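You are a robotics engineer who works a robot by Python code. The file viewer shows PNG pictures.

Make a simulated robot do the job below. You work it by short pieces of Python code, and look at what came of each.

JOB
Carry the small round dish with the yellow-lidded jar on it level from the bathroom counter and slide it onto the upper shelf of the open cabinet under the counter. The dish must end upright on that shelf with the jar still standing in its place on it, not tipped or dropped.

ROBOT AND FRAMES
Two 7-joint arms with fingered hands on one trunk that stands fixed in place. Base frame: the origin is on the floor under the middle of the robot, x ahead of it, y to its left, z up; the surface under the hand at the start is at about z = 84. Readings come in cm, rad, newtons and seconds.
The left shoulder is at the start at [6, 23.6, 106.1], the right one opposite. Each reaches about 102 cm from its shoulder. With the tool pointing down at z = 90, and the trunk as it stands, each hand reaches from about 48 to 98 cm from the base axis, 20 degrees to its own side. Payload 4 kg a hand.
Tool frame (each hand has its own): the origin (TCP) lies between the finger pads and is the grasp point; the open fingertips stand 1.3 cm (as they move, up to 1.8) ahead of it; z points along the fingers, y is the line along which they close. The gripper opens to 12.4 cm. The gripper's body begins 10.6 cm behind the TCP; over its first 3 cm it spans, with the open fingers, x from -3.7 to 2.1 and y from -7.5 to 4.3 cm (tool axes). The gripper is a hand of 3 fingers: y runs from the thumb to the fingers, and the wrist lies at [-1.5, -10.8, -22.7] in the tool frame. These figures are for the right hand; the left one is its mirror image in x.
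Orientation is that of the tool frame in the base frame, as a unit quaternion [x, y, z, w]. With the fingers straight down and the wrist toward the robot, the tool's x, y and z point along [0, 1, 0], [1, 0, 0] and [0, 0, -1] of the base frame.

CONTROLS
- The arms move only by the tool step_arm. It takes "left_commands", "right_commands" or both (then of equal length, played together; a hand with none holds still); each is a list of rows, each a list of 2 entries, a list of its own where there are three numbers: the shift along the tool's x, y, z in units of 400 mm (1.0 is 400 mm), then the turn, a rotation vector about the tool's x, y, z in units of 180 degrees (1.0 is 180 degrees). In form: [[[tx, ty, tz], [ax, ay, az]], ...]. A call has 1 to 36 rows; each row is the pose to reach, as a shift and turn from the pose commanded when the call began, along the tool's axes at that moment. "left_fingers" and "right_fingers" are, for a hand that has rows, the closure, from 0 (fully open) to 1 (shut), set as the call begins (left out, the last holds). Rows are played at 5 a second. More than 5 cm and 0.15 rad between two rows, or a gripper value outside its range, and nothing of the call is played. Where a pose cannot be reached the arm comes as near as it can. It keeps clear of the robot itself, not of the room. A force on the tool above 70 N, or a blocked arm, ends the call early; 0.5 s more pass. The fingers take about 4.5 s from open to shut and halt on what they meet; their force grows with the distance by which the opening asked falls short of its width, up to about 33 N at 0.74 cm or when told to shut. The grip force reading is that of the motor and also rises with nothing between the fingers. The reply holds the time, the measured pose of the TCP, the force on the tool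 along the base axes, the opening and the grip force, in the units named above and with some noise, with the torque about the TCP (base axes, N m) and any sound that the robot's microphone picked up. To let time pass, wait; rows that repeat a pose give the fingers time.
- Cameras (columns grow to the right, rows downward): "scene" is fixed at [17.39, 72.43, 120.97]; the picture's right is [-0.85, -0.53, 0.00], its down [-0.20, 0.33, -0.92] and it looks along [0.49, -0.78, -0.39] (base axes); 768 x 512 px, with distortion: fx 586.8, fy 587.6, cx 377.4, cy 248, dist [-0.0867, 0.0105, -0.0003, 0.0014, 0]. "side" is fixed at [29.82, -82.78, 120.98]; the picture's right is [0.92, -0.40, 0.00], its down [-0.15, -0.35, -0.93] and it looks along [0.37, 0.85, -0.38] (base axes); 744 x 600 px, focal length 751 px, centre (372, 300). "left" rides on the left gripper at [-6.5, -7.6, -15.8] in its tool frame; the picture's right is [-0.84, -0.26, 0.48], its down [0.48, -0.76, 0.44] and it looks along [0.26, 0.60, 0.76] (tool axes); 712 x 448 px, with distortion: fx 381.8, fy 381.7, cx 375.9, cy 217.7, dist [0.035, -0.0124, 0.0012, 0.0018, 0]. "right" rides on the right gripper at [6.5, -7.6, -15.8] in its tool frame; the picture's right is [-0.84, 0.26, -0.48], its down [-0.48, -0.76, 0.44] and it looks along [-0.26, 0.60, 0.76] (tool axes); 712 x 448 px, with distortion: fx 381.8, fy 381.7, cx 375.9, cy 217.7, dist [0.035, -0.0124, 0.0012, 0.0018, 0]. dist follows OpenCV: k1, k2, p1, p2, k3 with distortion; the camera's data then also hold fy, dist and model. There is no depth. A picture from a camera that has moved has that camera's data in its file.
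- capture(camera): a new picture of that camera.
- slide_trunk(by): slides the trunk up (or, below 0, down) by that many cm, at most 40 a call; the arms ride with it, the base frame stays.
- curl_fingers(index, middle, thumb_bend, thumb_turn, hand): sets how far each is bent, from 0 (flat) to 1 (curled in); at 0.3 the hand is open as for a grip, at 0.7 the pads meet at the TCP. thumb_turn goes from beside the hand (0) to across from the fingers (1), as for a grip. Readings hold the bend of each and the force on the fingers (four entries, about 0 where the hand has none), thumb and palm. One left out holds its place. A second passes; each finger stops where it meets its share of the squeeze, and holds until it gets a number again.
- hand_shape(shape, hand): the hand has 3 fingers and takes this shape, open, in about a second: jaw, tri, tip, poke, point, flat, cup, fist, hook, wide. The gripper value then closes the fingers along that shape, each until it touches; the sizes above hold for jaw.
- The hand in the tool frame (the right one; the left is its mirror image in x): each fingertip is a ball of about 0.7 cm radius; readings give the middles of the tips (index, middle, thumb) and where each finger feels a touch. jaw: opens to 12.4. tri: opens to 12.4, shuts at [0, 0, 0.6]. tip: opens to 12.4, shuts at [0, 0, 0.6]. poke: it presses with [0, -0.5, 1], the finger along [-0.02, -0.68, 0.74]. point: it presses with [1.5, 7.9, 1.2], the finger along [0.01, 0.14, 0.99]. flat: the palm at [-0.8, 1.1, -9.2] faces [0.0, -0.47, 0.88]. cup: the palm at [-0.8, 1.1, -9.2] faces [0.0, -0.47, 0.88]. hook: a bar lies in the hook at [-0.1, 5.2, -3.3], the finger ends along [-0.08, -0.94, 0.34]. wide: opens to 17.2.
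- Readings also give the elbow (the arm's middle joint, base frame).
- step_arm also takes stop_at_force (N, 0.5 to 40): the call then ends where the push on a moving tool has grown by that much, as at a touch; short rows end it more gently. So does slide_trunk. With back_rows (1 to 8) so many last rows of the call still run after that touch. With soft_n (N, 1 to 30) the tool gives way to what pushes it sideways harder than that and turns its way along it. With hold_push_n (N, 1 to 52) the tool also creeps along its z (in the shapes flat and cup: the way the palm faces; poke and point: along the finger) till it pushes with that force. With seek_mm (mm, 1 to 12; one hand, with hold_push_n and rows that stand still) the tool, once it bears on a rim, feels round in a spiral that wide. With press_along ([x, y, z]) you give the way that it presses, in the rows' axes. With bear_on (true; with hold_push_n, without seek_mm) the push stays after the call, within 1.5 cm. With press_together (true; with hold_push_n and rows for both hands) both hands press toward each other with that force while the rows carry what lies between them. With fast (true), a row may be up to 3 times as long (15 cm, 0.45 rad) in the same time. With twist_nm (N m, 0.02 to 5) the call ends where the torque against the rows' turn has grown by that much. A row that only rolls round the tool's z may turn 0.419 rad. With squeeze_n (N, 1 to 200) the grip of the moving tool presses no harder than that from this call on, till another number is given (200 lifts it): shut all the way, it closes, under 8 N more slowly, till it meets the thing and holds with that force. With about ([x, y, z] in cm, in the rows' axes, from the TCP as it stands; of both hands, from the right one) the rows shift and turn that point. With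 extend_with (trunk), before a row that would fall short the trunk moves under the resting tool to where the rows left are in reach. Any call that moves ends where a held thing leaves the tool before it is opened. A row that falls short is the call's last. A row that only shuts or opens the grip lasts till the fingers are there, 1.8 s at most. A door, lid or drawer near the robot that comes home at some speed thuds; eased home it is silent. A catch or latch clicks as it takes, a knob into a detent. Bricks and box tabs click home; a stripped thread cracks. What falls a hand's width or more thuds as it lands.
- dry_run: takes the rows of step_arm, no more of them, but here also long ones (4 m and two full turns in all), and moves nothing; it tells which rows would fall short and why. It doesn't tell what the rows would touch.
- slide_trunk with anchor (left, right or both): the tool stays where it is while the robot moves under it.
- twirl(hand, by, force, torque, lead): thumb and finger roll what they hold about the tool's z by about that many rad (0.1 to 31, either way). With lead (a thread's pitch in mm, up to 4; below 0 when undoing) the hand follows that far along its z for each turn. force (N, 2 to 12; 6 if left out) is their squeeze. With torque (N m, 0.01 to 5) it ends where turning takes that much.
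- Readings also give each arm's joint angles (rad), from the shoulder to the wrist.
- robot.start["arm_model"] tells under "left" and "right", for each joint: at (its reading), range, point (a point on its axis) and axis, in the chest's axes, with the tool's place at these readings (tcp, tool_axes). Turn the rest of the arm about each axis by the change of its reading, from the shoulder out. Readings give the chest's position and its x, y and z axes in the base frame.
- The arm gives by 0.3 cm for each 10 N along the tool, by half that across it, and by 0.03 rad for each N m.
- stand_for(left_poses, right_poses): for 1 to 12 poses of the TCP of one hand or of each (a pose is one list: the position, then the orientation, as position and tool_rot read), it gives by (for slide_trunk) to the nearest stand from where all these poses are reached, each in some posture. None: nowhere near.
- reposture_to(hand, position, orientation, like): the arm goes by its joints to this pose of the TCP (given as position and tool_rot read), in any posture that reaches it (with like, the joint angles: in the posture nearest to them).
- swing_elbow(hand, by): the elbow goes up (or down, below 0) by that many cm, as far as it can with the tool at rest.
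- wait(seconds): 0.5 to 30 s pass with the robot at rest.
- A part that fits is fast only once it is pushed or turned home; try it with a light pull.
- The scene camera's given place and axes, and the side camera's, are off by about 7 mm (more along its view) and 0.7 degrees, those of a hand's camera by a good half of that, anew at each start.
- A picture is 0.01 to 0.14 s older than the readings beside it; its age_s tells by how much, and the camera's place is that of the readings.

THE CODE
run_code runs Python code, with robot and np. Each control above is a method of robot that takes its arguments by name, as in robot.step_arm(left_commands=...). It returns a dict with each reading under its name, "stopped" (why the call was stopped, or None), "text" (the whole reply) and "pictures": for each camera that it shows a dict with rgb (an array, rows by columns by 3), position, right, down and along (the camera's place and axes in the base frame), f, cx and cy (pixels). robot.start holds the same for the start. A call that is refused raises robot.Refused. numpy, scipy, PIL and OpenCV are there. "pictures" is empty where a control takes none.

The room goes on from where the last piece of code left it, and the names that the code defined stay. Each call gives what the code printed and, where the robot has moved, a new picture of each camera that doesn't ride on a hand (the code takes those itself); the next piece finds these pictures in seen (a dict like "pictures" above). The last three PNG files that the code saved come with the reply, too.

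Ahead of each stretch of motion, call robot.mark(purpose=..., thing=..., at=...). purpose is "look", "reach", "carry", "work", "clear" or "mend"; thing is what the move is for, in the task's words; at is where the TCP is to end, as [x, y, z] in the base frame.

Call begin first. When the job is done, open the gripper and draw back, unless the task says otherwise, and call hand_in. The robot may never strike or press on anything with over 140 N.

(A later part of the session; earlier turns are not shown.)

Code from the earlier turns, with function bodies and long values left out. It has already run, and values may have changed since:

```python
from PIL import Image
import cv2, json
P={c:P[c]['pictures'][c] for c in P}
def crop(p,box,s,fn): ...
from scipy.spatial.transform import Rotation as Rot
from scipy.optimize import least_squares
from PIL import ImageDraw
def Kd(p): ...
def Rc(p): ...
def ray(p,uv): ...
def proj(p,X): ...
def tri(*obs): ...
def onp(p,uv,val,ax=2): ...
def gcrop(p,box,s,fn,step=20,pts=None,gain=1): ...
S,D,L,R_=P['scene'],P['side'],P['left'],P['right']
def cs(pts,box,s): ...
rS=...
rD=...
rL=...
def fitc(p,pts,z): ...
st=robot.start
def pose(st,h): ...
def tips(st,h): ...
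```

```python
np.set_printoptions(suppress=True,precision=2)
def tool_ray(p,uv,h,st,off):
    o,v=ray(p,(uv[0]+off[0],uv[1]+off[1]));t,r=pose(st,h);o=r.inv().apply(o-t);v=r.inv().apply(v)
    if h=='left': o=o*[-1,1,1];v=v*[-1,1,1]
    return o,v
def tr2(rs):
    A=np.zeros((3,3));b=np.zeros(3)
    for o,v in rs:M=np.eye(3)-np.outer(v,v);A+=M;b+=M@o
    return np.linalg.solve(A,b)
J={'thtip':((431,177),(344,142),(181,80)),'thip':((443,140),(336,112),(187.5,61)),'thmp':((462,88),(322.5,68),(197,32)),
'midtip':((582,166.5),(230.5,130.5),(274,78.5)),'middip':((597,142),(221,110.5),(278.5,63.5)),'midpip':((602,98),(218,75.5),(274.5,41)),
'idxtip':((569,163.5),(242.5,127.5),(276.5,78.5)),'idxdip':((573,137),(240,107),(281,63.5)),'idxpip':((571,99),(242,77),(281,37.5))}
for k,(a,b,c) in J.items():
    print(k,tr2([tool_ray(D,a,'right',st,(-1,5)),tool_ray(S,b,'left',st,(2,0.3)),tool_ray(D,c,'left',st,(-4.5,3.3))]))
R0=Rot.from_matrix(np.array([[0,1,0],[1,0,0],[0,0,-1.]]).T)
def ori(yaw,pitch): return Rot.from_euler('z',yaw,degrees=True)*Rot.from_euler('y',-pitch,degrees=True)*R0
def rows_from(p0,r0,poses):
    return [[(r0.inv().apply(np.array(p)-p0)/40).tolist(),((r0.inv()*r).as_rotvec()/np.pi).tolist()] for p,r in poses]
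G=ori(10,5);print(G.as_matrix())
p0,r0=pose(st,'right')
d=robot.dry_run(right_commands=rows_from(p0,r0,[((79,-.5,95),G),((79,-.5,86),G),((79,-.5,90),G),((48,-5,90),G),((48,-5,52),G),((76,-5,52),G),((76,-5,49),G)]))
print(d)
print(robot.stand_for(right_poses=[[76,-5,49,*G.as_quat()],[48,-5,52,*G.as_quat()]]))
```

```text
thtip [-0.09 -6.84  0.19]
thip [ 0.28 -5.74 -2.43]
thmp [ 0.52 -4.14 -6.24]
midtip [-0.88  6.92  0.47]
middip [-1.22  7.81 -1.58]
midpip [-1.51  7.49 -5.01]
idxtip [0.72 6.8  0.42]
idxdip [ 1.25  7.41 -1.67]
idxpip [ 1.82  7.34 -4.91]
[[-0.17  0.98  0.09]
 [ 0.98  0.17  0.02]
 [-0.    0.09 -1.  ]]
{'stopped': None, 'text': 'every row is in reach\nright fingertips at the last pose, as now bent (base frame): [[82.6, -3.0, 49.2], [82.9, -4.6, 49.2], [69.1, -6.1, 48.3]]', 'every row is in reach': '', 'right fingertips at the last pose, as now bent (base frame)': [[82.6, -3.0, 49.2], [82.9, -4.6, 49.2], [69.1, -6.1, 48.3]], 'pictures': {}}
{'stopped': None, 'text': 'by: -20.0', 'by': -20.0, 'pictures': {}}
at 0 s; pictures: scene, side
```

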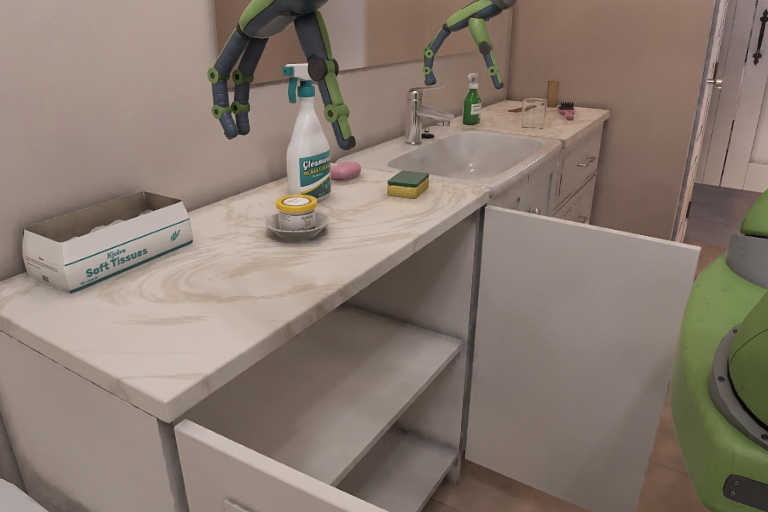

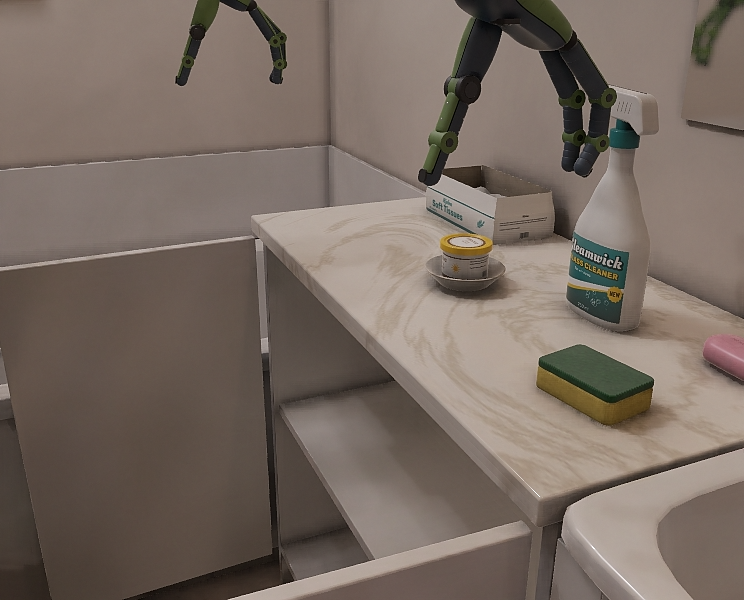

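```python
from scipy.spatial.transform import Slerp
cmd={'right':pose(st,'right'),'left':pose(st,'left')}
def path(p0,wps,blend=6):
    W=[np.array(p0,float)]+[np.array(w,float) for w in wps];pts=[W[0]]
    for i in range(1,len(W)-1):
        a,b,c=W[i-1],W[i],W[i+1];la=np.linalg.norm(b-a);lc=np.linalg.norm(c-b)
        A=b+(a-b)/la*min(blend,la*.5);C=b+(c-b)/lc*min(blend,lc*.5)
        for t in np.linspace(0,1,15): pts.append((1-t)**2*A+2*t*(1-t)*b+t*t*C)
    pts.append(W[-1]);pts=np.array(pts);s=np.r_[0,np.cumsum(np.linalg.norm(np.diff(pts,axis=0),axis=1)+1e-9)]
    return pts,s
def plan(h,wps,r1,n,blend=6):
    p0,r0=cmd[h];pts,s=path(p0,wps,blend);sl=Slerp([0,1],Rot.concatenate([r0,r1]))
    u=(1-np.cos(np.pi*np.arange(1,n+1)/n))/2
    return [(np.array([np.interp(k*s[-1],s,pts[:,j]) for j in range(3)]),sl(min(k,1))) for k in u]
def show(r,h='right'):
    print('stopped',r['stopped'],'clock',r.get('clock'))
    for k in r:
        if k.startswith(h+'_') or k.startswith('chest p') or k.startswith('trunk') or 'sound' in k: print(' ',k,r[k])
def go(wps,r1,n,h='right',blend=6,hold=0,**kw):
    global st
    ps=plan(h,wps,r1,n,blend);ps+= [ps[-1]]*hold
    st=robot.step_arm(**{h+'_commands':rows_from(*cmd[h],ps)},**kw)
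    cmd[h]=ps[-1] if st['stopped'] is None else pose(st,h)
    show(st,h);return st
def cap(c): return robot.capture(camera=c)['pictures'][c]
H=[79.6,-0.4,92.0]
robot.mark(purpose='reach',thing='small round dish with the yellow-lidded jar',at=H)
go([(78,-2.5,99),H],G,14,blend=10)
R1=cap('right');L1=cap('left');st1=st
def circ(c,r,z,n=48): 
    a=np.linspace(0,2*np.pi,n,endpoint=False);return np.c_[c[0]+r*np.cos(a),c[1]+r*np.sin(a),np.full(n,z)]
gcrop(R1,(150,50,550,448),3,'a.png',pts=np.vstack([proj(R1,circ((79.2,-.5),5.45,86.6)),proj(R1,tips(st,'right'))]))
gcrop(L1,(500,0,712,160),6,'b.png',pts=proj(L1,tips(st,'right')))
```

```text
stopped None clock 4.3
  right_position [79.51, -0.41, 91.91]
  right_tool_rot [0.641, 0.766, 0.033, 0.026]
  right_ft_force [-0.4, 0.0, 0.4]
  right_ft_torque [0.02, -0.01, 0.0]
  right_opening 12.38
  right_gripper_force 0.0
  right_shape jaw
  right_bend [0.3, 0.3, 0.3, 0.98]
  right_finger forces [0.0, 0.0, 0.0, 0.0, 0.1, 0.0]
  right_fingertips [[0.84, 6.92, 0.5], [-0.89, 6.91, 0.48], [0.02, -6.83, 0.24]]
  right_joint angles [-0.422, 0.908, -0.155, 1.37, -0.857, 0.342, 0.803]
  right_elbow [37.06, -18.64, 130.73]
  trunk travel left (down, up) [-42.4, 16.6]
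  chest position [0.28, 0.04, 105.97]
at 4 s; pictures: scene, side, a.png, b.png
```

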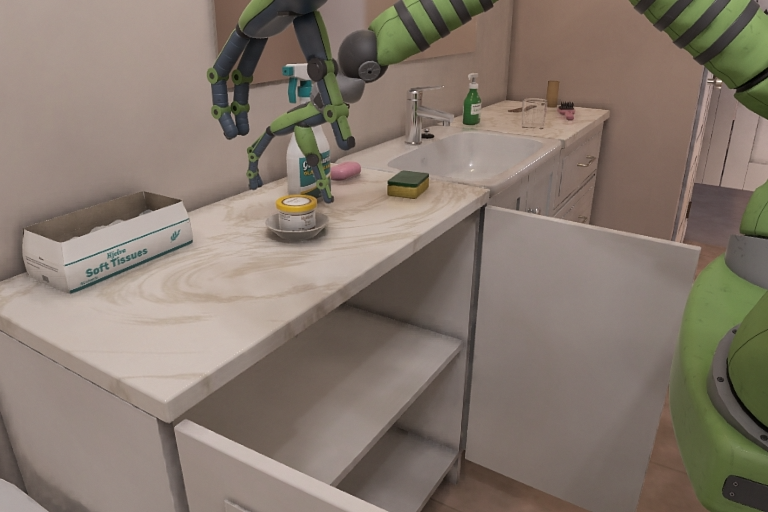

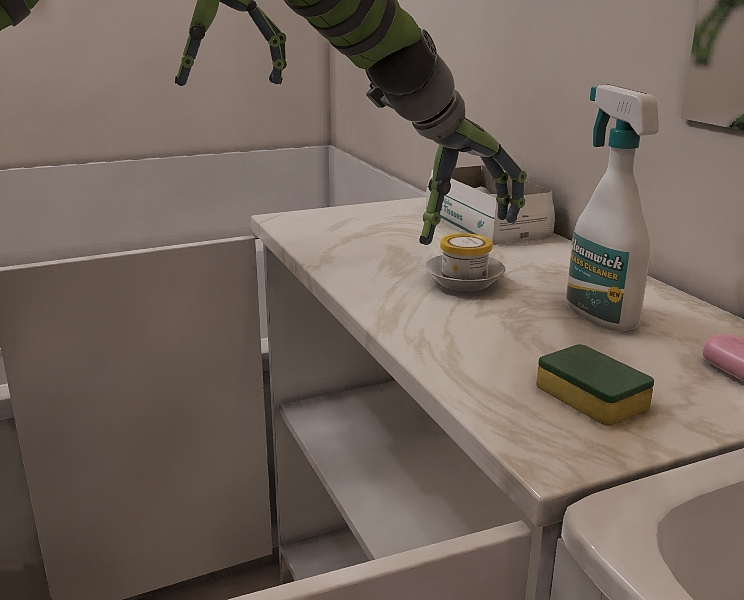

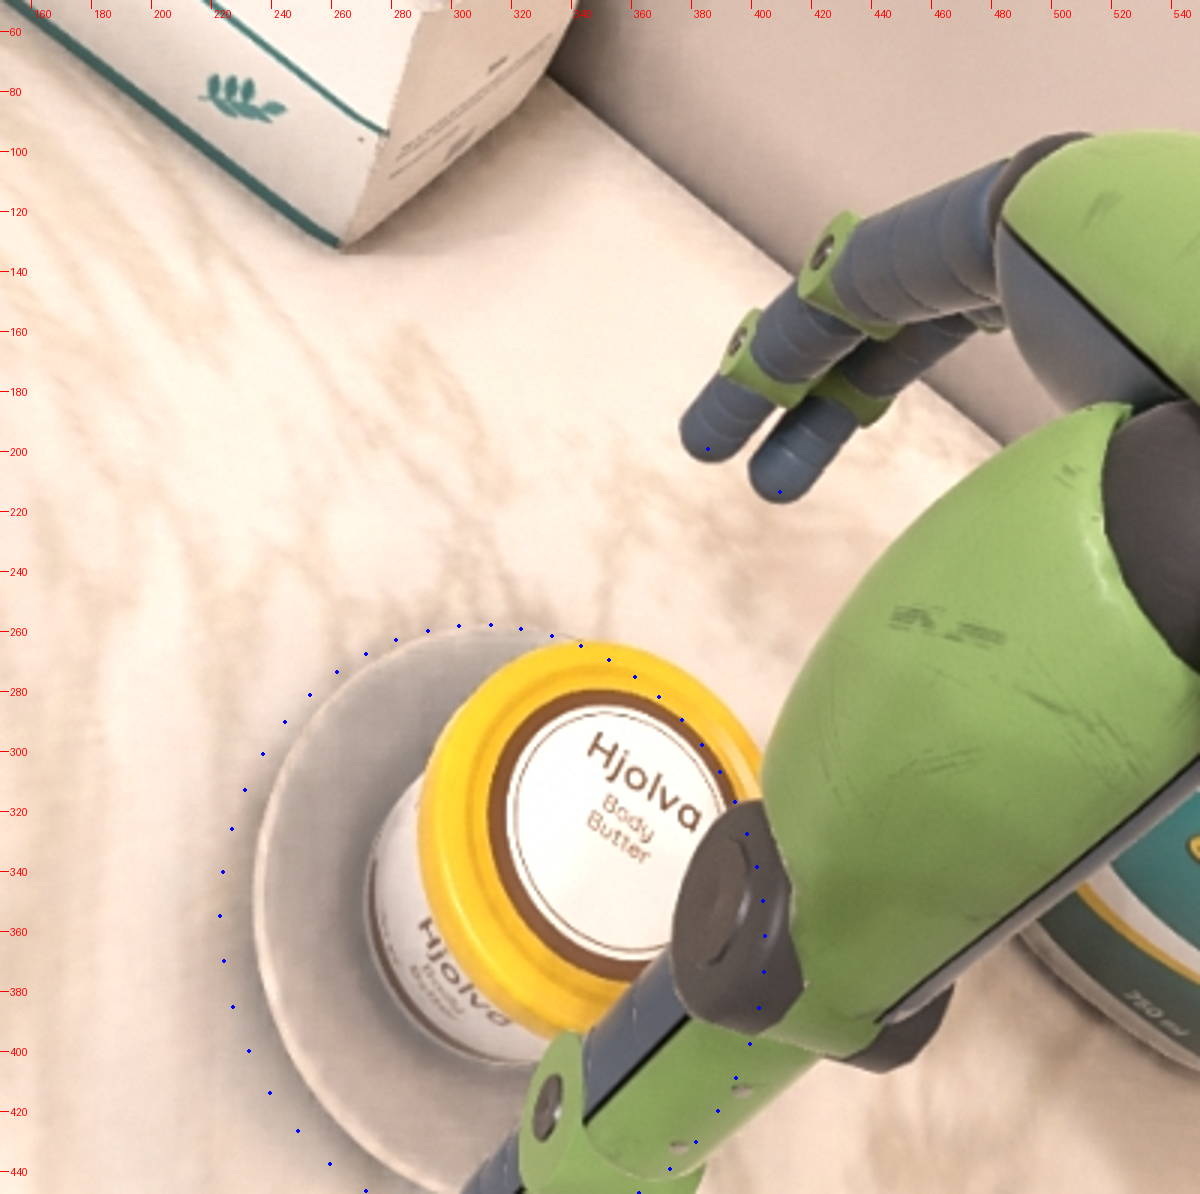

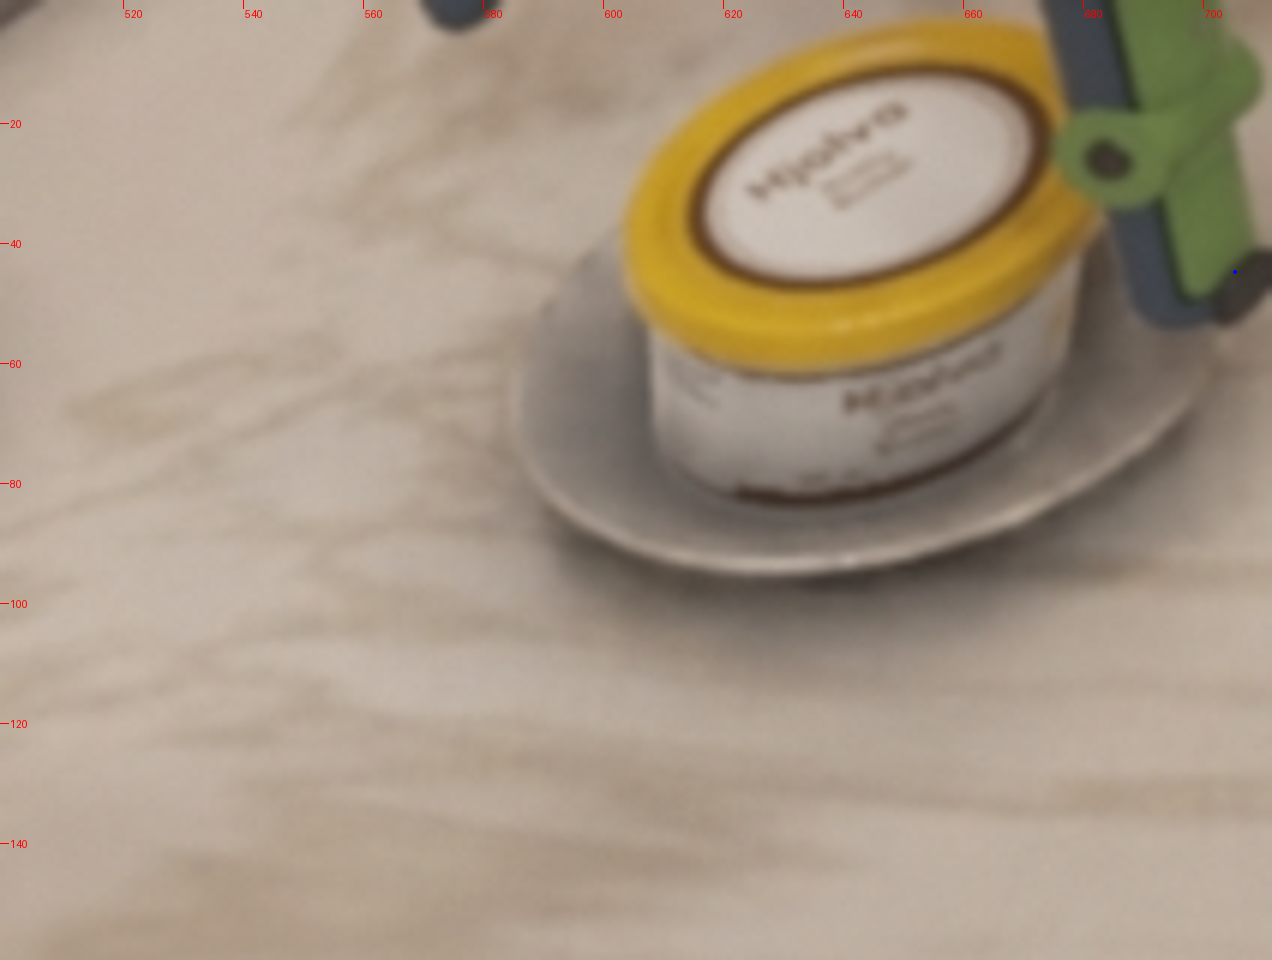

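```python
S1,D1=seen['scene'],seen['side']
gcrop(S1,(235,150,345,250),10,'a.png',step=10,pts=proj(S1,tips(st,'right')),gain=1.3)
gcrop(D1,(410,190,530,305),9,'b.png',step=10,pts=proj(D1,tips(st,'right')),gain=1.5)
gcrop(L1,(310,160,400,240),8,'c.png',step=10,pts=proj(L1,tips(st,'left')),gain=1.2)
print(proj(R1,tips(st,'right')),proj(L1,tips(st,'left')))
```

```text
[[385.38 199.21]
 [409.44 213.34]
 [319.27 477.94]] [[366.05 199.88]
 [343.74 213.97]
 [432.53 478.78]]
at 4 s; pictures: a.png, b.png, c.png
```

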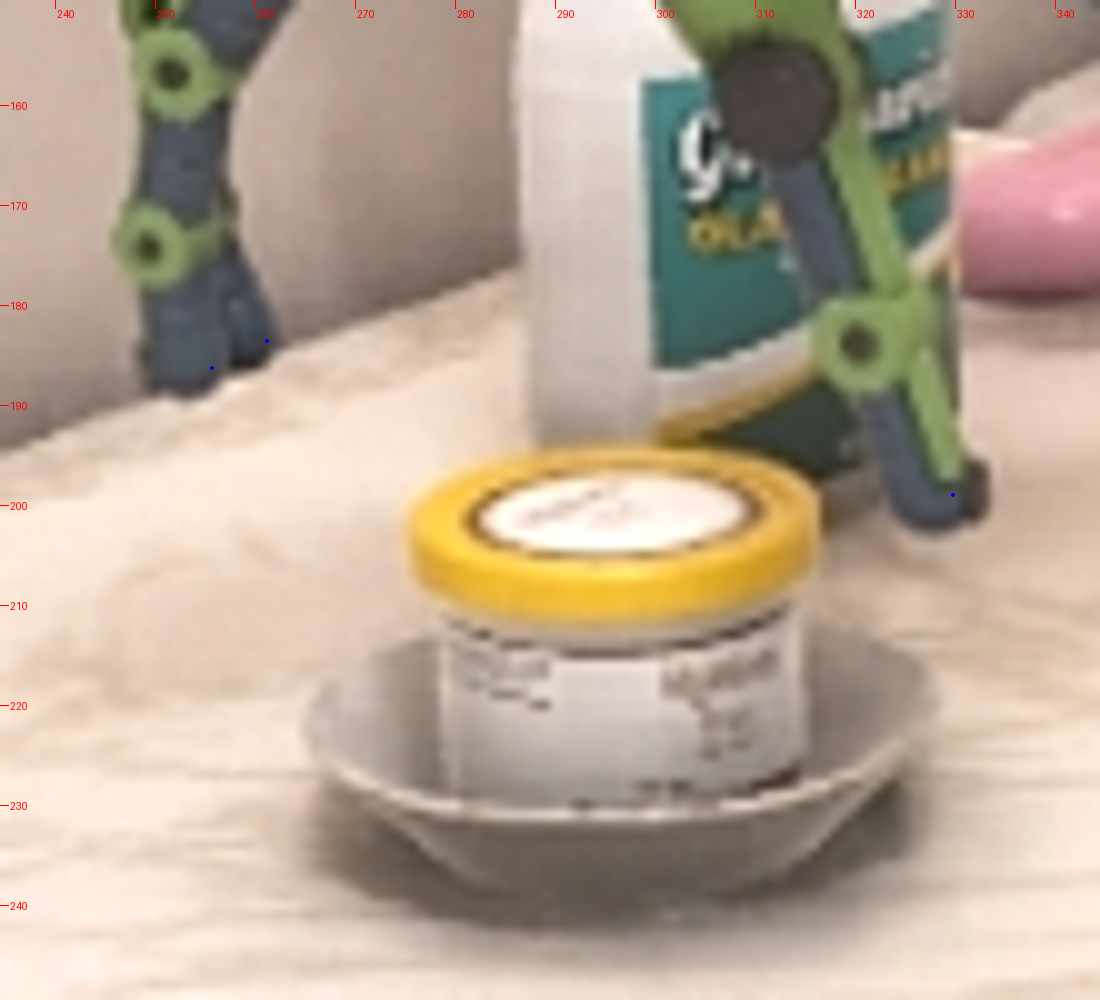

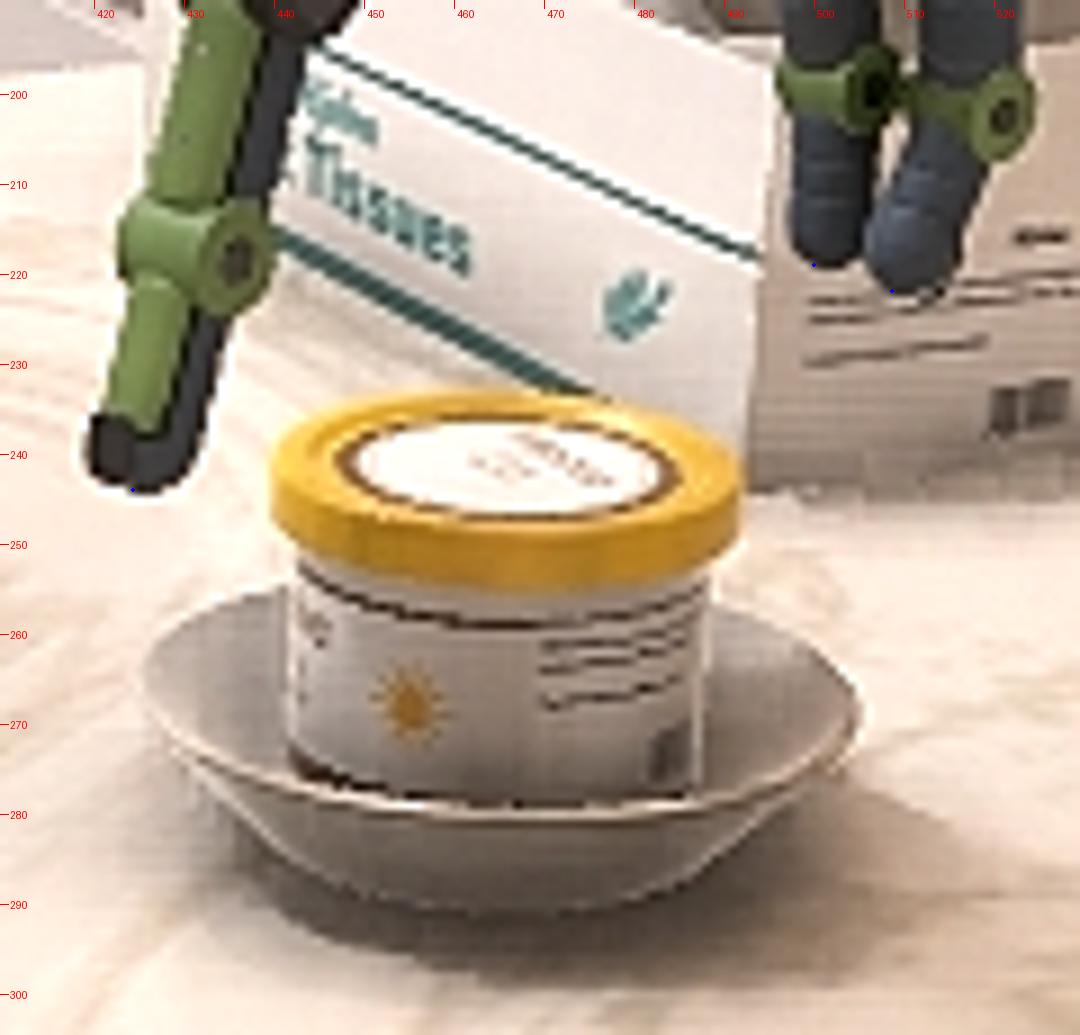

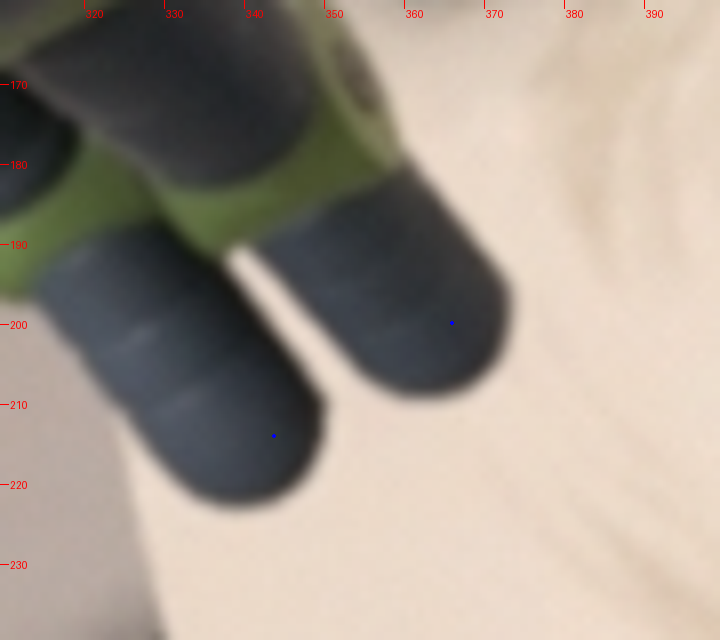

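```python
s0=robot.start
tl,tr0,tr1=tips(s0,'left'),tips(s0,'right'),tips(st1,'right')
def adj(p,a):
    q=dict(p);M=Rc(p);q['position']=np.array(p['position'])+M.T@a[:3];M2=Rot.from_rotvec(np.radians(a[3:6])).as_matrix()@M
    q['right'],q['down'],q['along']=M2;return q
views={'S':(S,0),'D':(D,1),'L':(L,2),'R0':(R_,3),'R1':(R1,3)}
known=[('S',tl,[(242.5,127.5),(230.5,131),(344.5,142)]),('D',tr0,[(568.5,163.5),(582,166.5),(431,177)]),('D',tl,[(277,78.5),(274,78.5),(181.3,80.3)]),
('S',tr1,[(252.8,184.7),(257.8,182.3),(327.7,198.2)]),('D',tr1,[(502.2,214.3),(511,217.2),(425.6,239.2)]),
('L',tl[:2],[(362.5,198.3),(339.5,212.3)]),('L',tr1[2:],[(697,45)]),('R1',tr1[:2],[(386.8,193),(409.8,206.5)])]
rR0=cs([(0,762),(100,790),(260,805),(400,795),(530,758),(630,693),(685,620),(701,530),(680,445),(620,360),(520,275)],(0,0),7)
rR1=cs([(560,635),(490,625),(420,637),(350,675),(295,740),(263,820),(252,900),(265,990),(305,1075),(370,1145),(450,1190)],(150,50),3)
rims={'S':rS,'D':rD,'L':rL,'R0':rR0,'R1':rR1}
# mid-line of brown ring
rings={'S':cs([(473,517),(615,556),(757,508),(615,468)],(235,150),10),'D':cs([(345,462),(510,516),(668,470),(505,417)],(410,190),9),
'L':cs([(364,290),(520,387),(720,328),(824,190),(660,97),(470,168)],(570,0),8),'R0':cs([(60,110),(250,155),(389,295),(330,385),(190,409),(30,378)],(0,0),7),
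'R1':cs([(600,697),(525,735),(497,820),(535,920),(630,971),(700,745)],(150,50),3)}
common=[{'S':(167,403),'D':(250.5,215)},{'S':(489,189),'D':(540,499)},{'S':(192,243),'L':(490.5,78),'R1':(263,132.5)},{'D':(279,404),'L':(467,380)}]
def cd(p,pts,c,r,z):
    C=proj(p,circ(c,r,z,720));out=[]
    for q in pts:
        i=np.argmin(np.linalg.norm(C-q,axis=1));t=C[(i+1)%720]-C[i-1];t/=np.linalg.norm(t);d=np.array(q)-C[i];out.append(d[0]*t[1]-d[1]*t[0])
    return np.array(out)
def res(x):
    A=x[:24].reshape(4,6);V={k:adj(p,A[i]) for k,(p,i) in views.items()};r=[]
    for i in range(4): r+=list(A[i]/(np.array([.45,.45,.8,.45,.45,.45])*(1 if i<2 else .6)))
    for k,X,uv in known: r+=list(((proj(V[k],X)-uv)/(1.0 if len(uv)>1 else 2.5)).ravel())
    for k in rims: r+=list(cd(V[k],rims[k],x[24:26],x[26],x[27])/1.2)
    for k in rings: r+=list(cd(V[k],rings[k],x[28:30],x[30],x[31])/1.0)
    for j,o in enumerate(common):
        for k in o: r+=list((proj(V[k],x[32+3*j:35+3*j])[0]-o[k])/1.5)
    return np.array(r)
x0=np.r_[np.zeros(24),79.2,-.8,5.4,86.6,79.3,-.8,2.3,90,61.4,43,84,61.4,-43.5,84,91.7,12.3,84,64,40.6,47]
sol=least_squares(res,x0,loss='soft_l1',diff_step=None);x=sol.x;CA=x[:24].reshape(4,6)
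print(CA,'\nrim',x[24:28],'lid',x[28:32],'\n',x[32:].reshape(-1,3),np.sqrt((sol.fun**2).mean()))
print('sd',np.sqrt(np.diag(np.linalg.inv(sol.jac.T@sol.jac)))[24:32])
Sa,Da=adj(S1,CA[0]),adj(D1,CA[1])
for z in (46.5,47,47.5):print(z,onp(Sa,(461,340),z),onp(Sa,(330,484),z),onp(Da,(279,404),z),onp(Da,(374,559),z))
# arm model
def fk(q,h='right',chest=None):
    m=s0['arm_model'][h];Rr=np.eye(3);t=np.zeros(3);pts=[]
    for i in range(7):
        p=np.array(m['point'][i]);a=np.array(m['axis'][i]);pts.append(Rr@p+t)
        Ri=Rot.from_rotvec(a/np.linalg.norm(a)*(q[i]-m['at'][i])).as_matrix();t=t+Rr@(p-Ri@p);Rr=Rr@Ri
    c=np.array(st['chest position'] if chest is None else chest)
    return np.array(pts)+c,Rr@np.array(m['tcp'])+t+c,Rr@np.array(m['tool_axes']).T
pts,tc,_=fk(st['right_joint angles']);print(pts,tc)
line=np.vstack([np.linspace(pts[i],pts[i+1],6) for i in range(2,6)])
gcrop(Sa,(280,0,540,140),4,'a.png',pts=proj(Sa,line),gain=1.4)
gcrop(Da,(270,0,520,170),4,'b.png',pts=proj(Da,line),gain=1.8)
gcrop(Da,(410,220,530,305),9,'c.png',pts=np.vstack([proj(Da,circ(x[24:26],x[26],x[27])),proj(Da,circ(x[24:26],3.4,84))]),gain=1.5)
```

```text
[[-0.18 -0.28  0.39  0.22 -0.31  0.07]
 [ 0.04  0.31 -0.94  0.23  0.26  0.01]
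 [ 0.07  0.02 -0.37 -0.09 -0.12 -0.12]
 [-0.05  0.28 -0.72  0.34  0.11  0.23]] 
rim [79.05 -0.94  5.47 86.22] lid [79.01 -0.96  2.39 89.82] 
 [[ 60.82  42.81  83.89]
 [ 61.12 -44.09  83.58]
 [ 91.78  11.7   83.74]
 [ 63.61  40.75  45.99]] 0.46255411882964126
sd [0.08 0.05 0.03 0.07 0.08 0.05 0.02 0.08]
46.5 [ 63.65 -40.55  46.5 ] [63.37 13.11 46.5 ] [63.35 39.9  46.5 ] [63.08 -6.75 46.5 ]
47 [ 63.35 -39.79  47.  ] [63.06 13.51 47.  ] [63.12 39.07 47.  ] [62.85 -7.26 47.  ]
47.5 [ 63.04 -39.04  47.5 ] [62.76 13.9  47.5 ] [62.89 38.24 47.5 ] [62.63 -7.78 47.5 ]
[[  6.15 -17.61  89.84]
 [  6.12 -23.51 106.01]
 [ 14.69 -22.42 114.23]
 [ 37.1  -18.4  130.7 ]
 [ 48.29 -13.81 127.47]
 [ 67.23  -4.23 113.78]
 [ 71.84  -3.39 108.57]] [79.48 -0.44 92.16]
at 4 s; pictures: a.png, b.png, c.png
```

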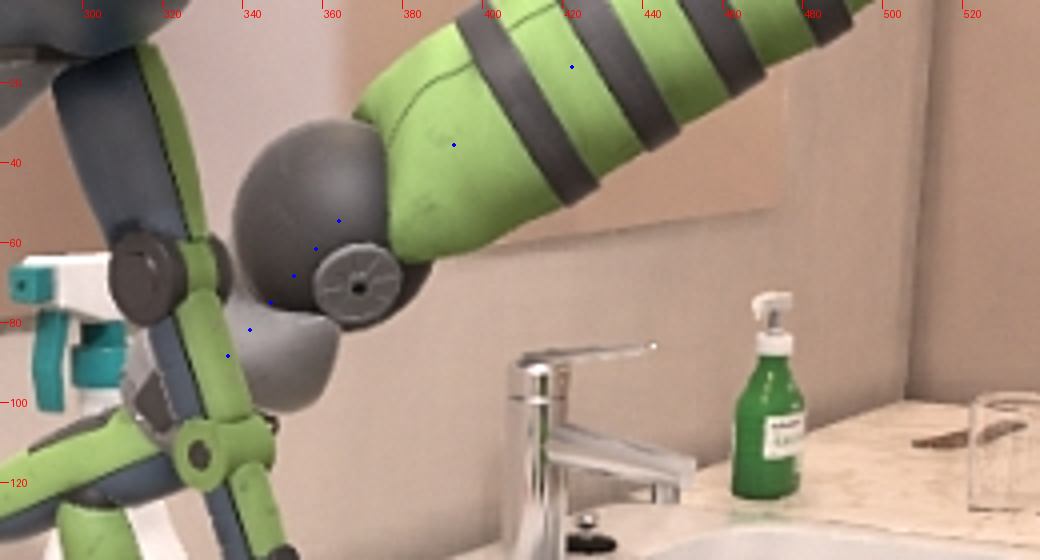

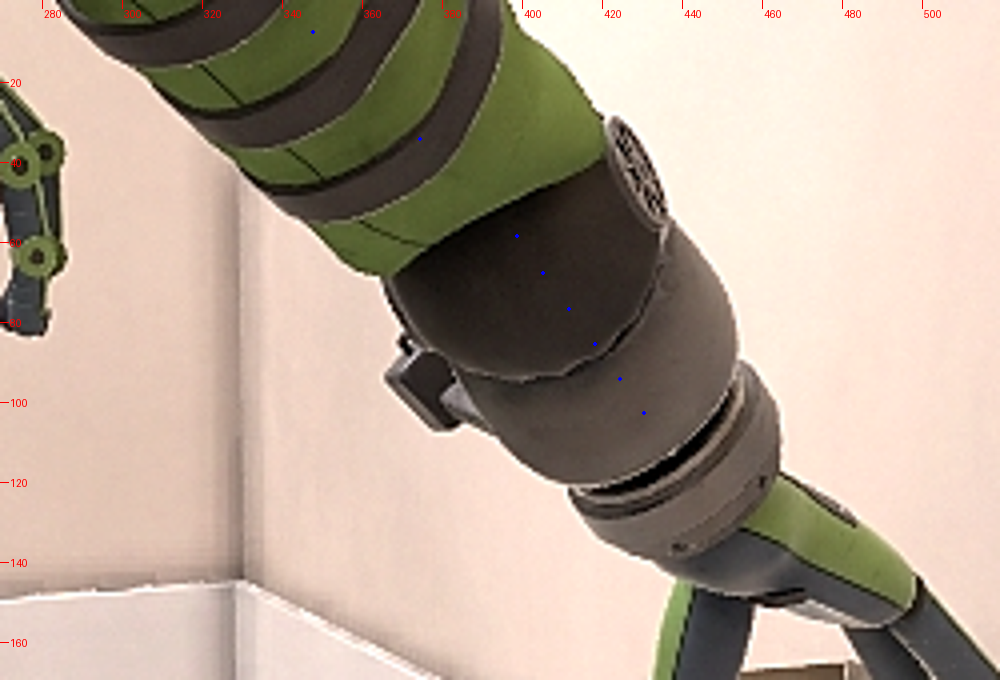

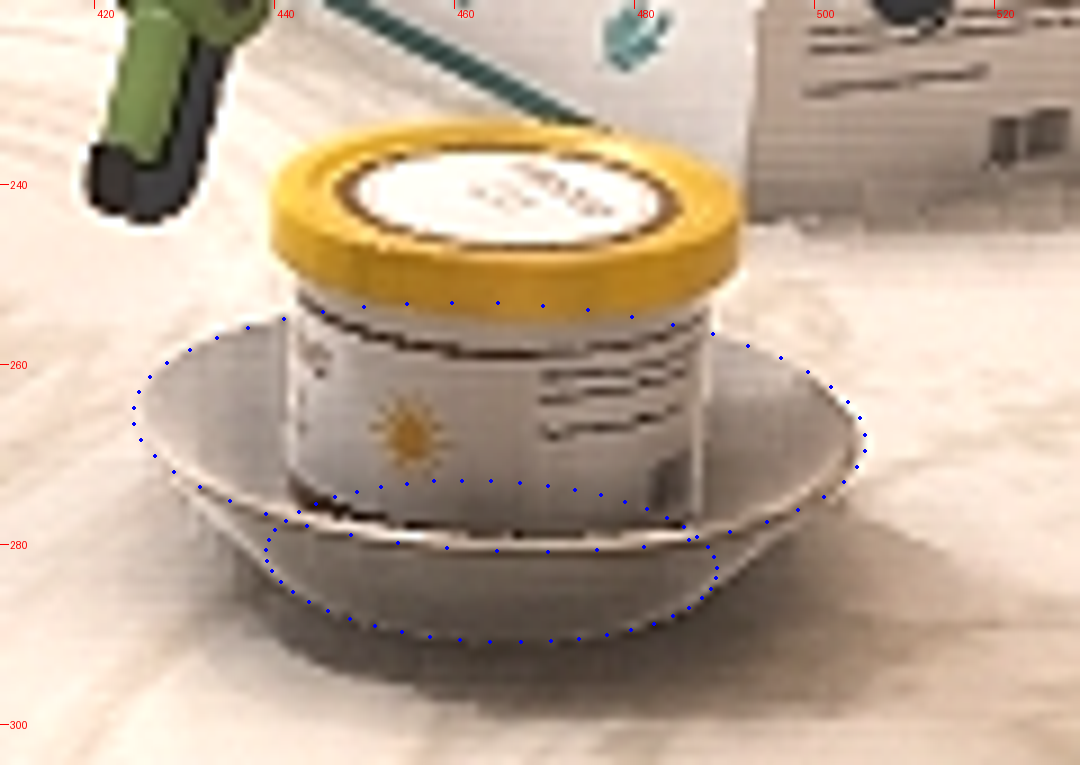

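```python
GP=[78.77,-1.0,85.83]
robot.mark(purpose='reach',thing='small round dish with the yellow-lidded jar',at=GP)
go([(79.05,-0.97,88),GP],G,10,blend=2,stop_at_force=5)
print(tips(st,'right'))
def look(c=None,z=None,boxes=True):
    global Sa,Da,Ra
    Sa,Da,Ra=adj(cap('scene'),CA[0]),adj(cap('side'),CA[1]),adj(cap('right'),CA[3])
    X=tips(st,'right')
    if c is not None: X=np.vstack([X,circ(c,5.45,z,24)])
    for p,fn,w,s,g in((Sa,'a.png',55,10,1.4),(Da,'b.png',68,8,1.6)):
        u,v=proj(p,st['right_position'])[0].astype(int);gcrop(p,(u-w,v-w,u+w,v+int(w*.6)),s,fn,step=10,pts=proj(p,X),gain=g)
    gcrop(Ra,(220,130,520,448),3,'c.png',pts=proj(Ra,X))
look((79.05,-.94),86.22)
```

```text
stopped None clock 7.5
  right_position [78.64, -1.05, 86.01]
  right_tool_rot [0.641, 0.766, 0.033, 0.026]
  right_ft_force [-0.3, -0.5, -0.3]
  right_ft_torque [0.02, 0.04, -0.04]
  right_opening 12.38
  right_gripper_force 0.1
  right_shape jaw
  right_bend [0.3, 0.3, 0.3, 0.98]
  right_finger forces [0.1, 0.1, 0.0, 0.0, 0.1, 0.0]
  right_fingertips [[0.84, 6.92, 0.5], [-0.89, 6.91, 0.48], [0.02, -6.83, 0.24]]
  right_joint angles [-0.482, 0.979, -0.297, 1.436, -0.913, 0.187, 0.944]
  right_elbow [37.58, -15.75, 129.36]
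  trunk travel left (down, up) [-42.4, 16.6]
  chest position [0.28, 0.04, 105.95]
[[85.32  1.   86.09]
 [85.61 -0.7  86.11]
 [71.96 -2.23 85.2 ]]
at 7 s; pictures: scene, side, a.png, b.png, c.png
```

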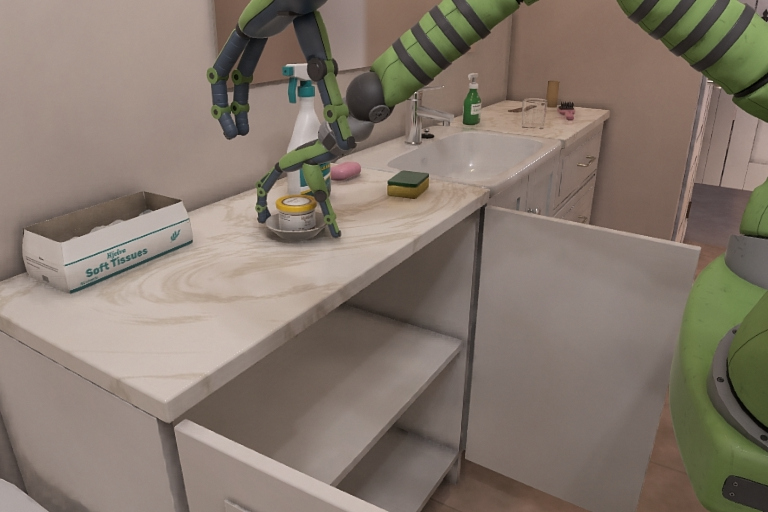

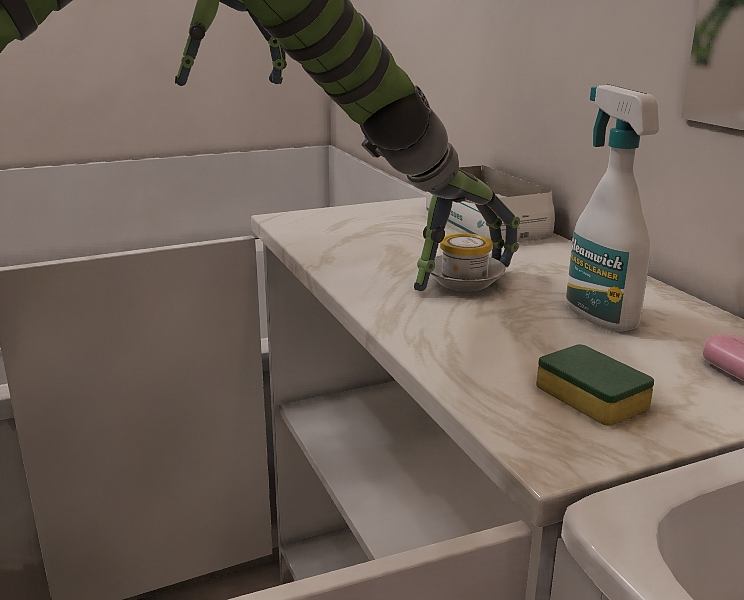

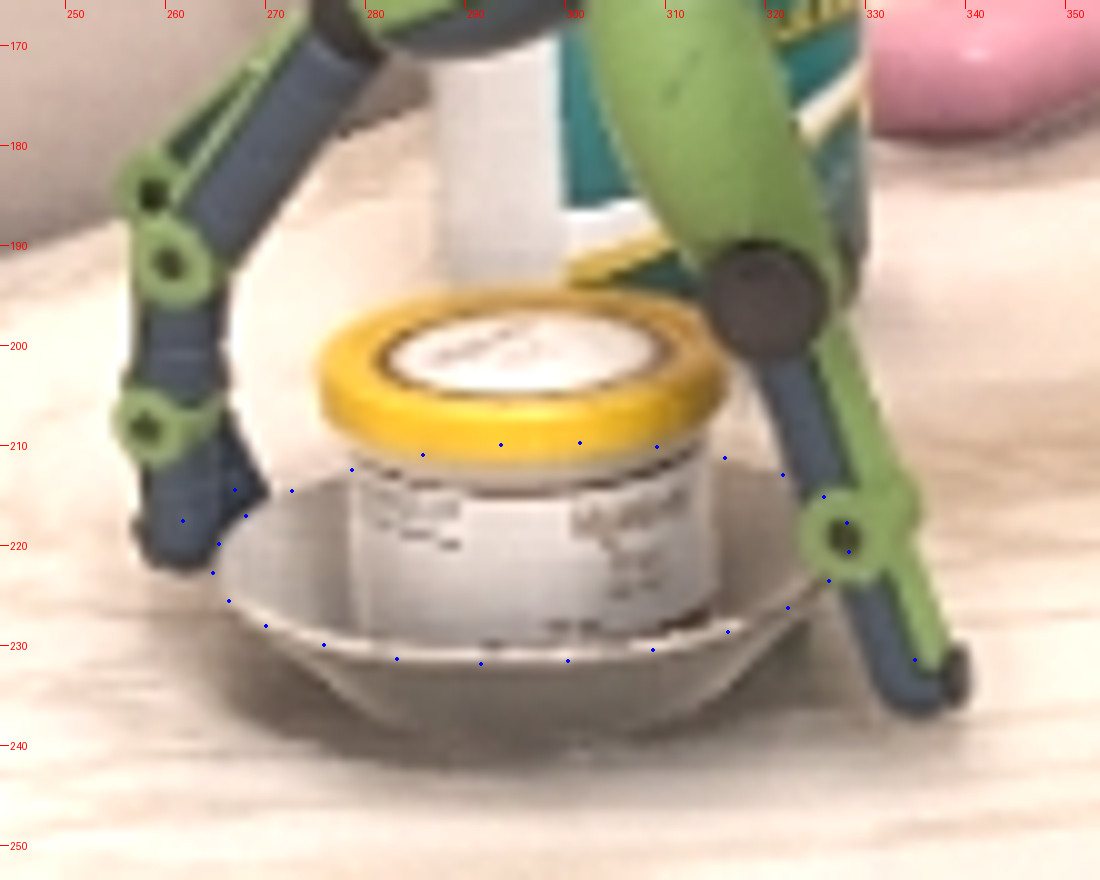

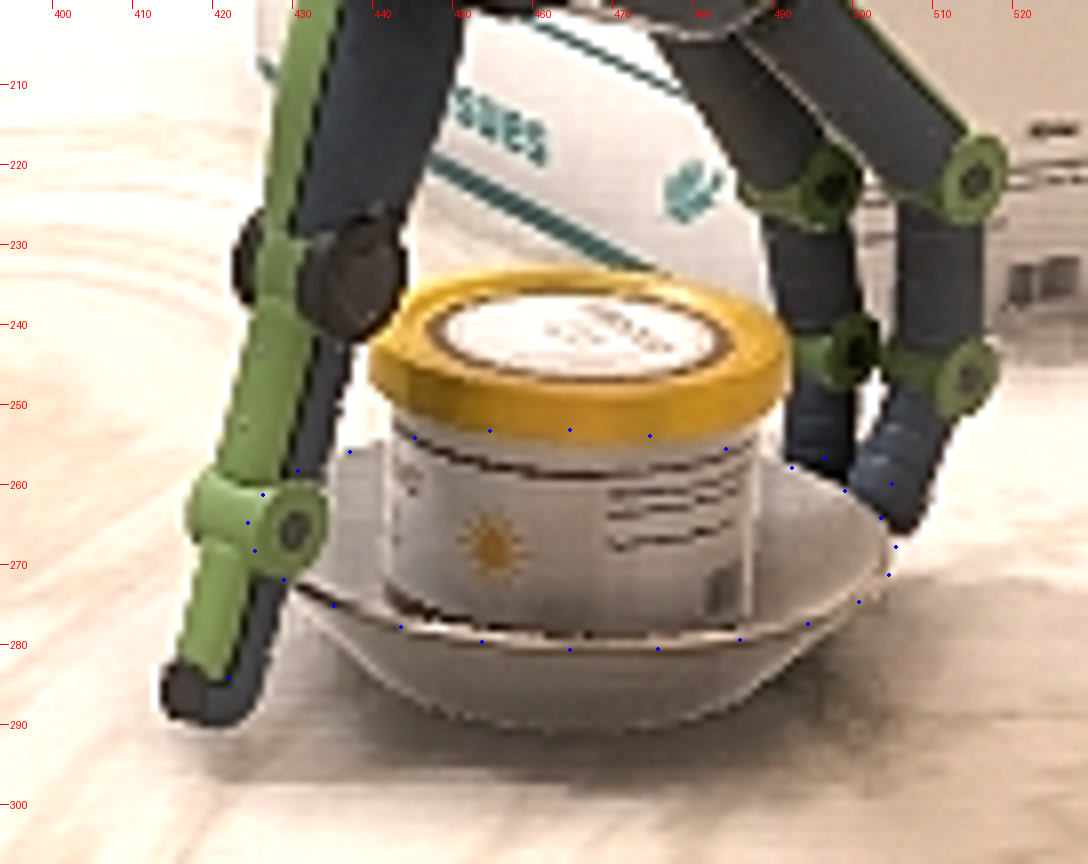

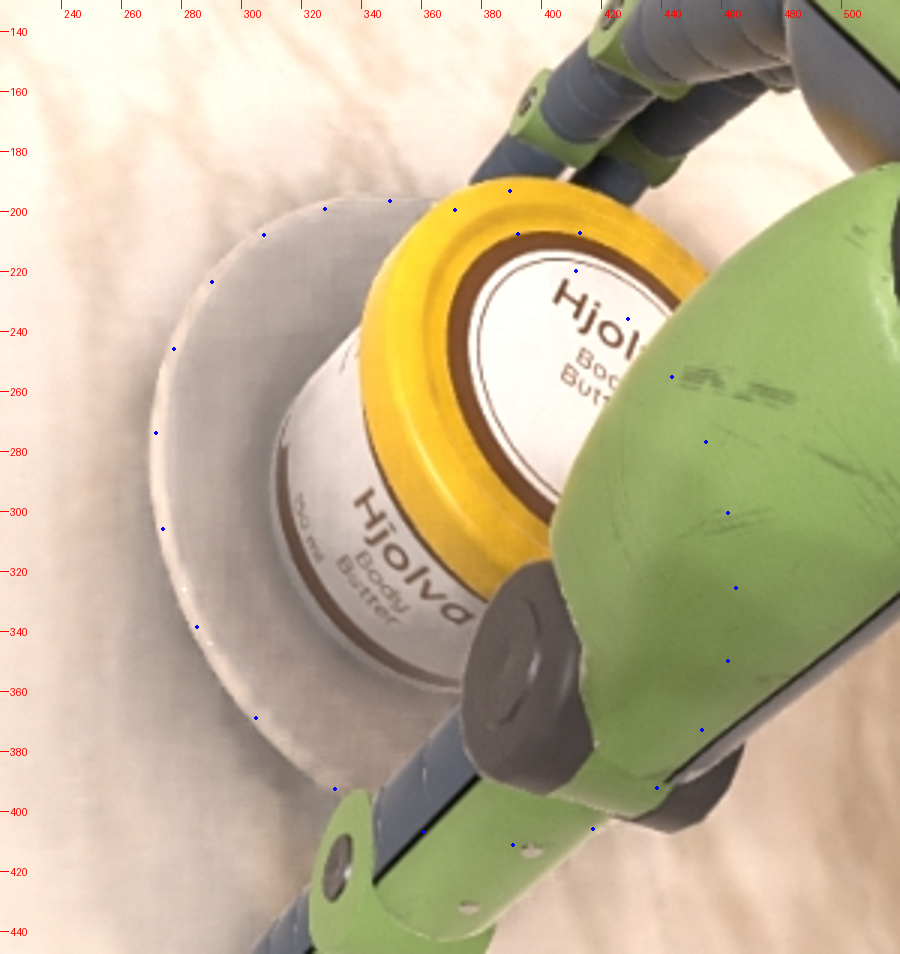

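```python
R2=Ra;st2=st
GP=[78.92,-0.95,85.55]
robot.mark(purpose='reach',thing='small round dish with the yellow-lidded jar',at=GP)
go([GP],G,1,stop_at_force=4)
go([GP],G,8,right_fingers=1.0,squeeze_n=14)
print(tips(st,'right'))
look((79.05,-.94),86.22)
```

```text
stopped None clock 8.1
  right_position [78.74, -0.87, 85.69]
  right_tool_rot [0.641, 0.766, 0.033, 0.026]
  right_ft_force [0.9, 0.3, -0.8]
  right_ft_torque [-0.01, -0.02, 0.02]
  right_opening 12.38
  right_gripper_force 0.1
  right_shape jaw
  right_bend [0.3, 0.3, 0.3, 0.98]
  right_finger forces [0.0, 0.0, 0.1, 0.1, 0.0, 0.1]
  right_fingertips [[0.84, 6.92, 0.5], [-0.89, 6.91, 0.48], [0.02, -6.83, 0.24]]
  right_joint angles [-0.482, 0.988, -0.3, 1.431, -0.911, 0.185, 0.946]
  right_elbow [37.58, -16.0, 128.9]
  trunk travel left (down, up) [-42.4, 16.6]
  chest position [0.29, 0.04, 105.95]
stopped None clock 10.6
  right_position [78.79, -0.88, 85.76]
  right_tool_rot [0.641, 0.766, 0.033, 0.026]
  right_ft_force [-0.6, -0.4, 2.5]
  right_mean force [-1.07, -0.1, 2.07]
  right_ft_torque [-0.06, 0.01, 0.03]
  right_opening 10.11
  right_gripper_force 13.9
  right_shape jaw
  right_bend [0.35, 0.35, 0.39, 0.99]
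  right_finger forces [9.9, 5.1, 0.0, 0.0, 17.8, 0.1]
  right_fingertips [[0.81, 6.07, 0.47], [-0.88, 6.21, 0.52], [0.03, -5.81, 0.67]]
  right_touch [[0.85, 5.72, 0.28], [-0.92, 5.84, 0.59], [0.11, -4.88, -0.9]]
  right_joint angles [-0.48, 0.986, -0.297, 1.429, -0.911, 0.187, 0.942]
  right_elbow [37.91, -15.97, 129.09]
  trunk travel left (down, up) [-42.4, 16.6]
  chest position [0.26, 0.04, 105.95]
[[84.64  0.99 85.8 ]
 [85.08 -0.65 85.76]
 [73.14 -1.86 84.6 ]]
at 11 s; pictures: scene, side, a.png, b.png, c.png
```

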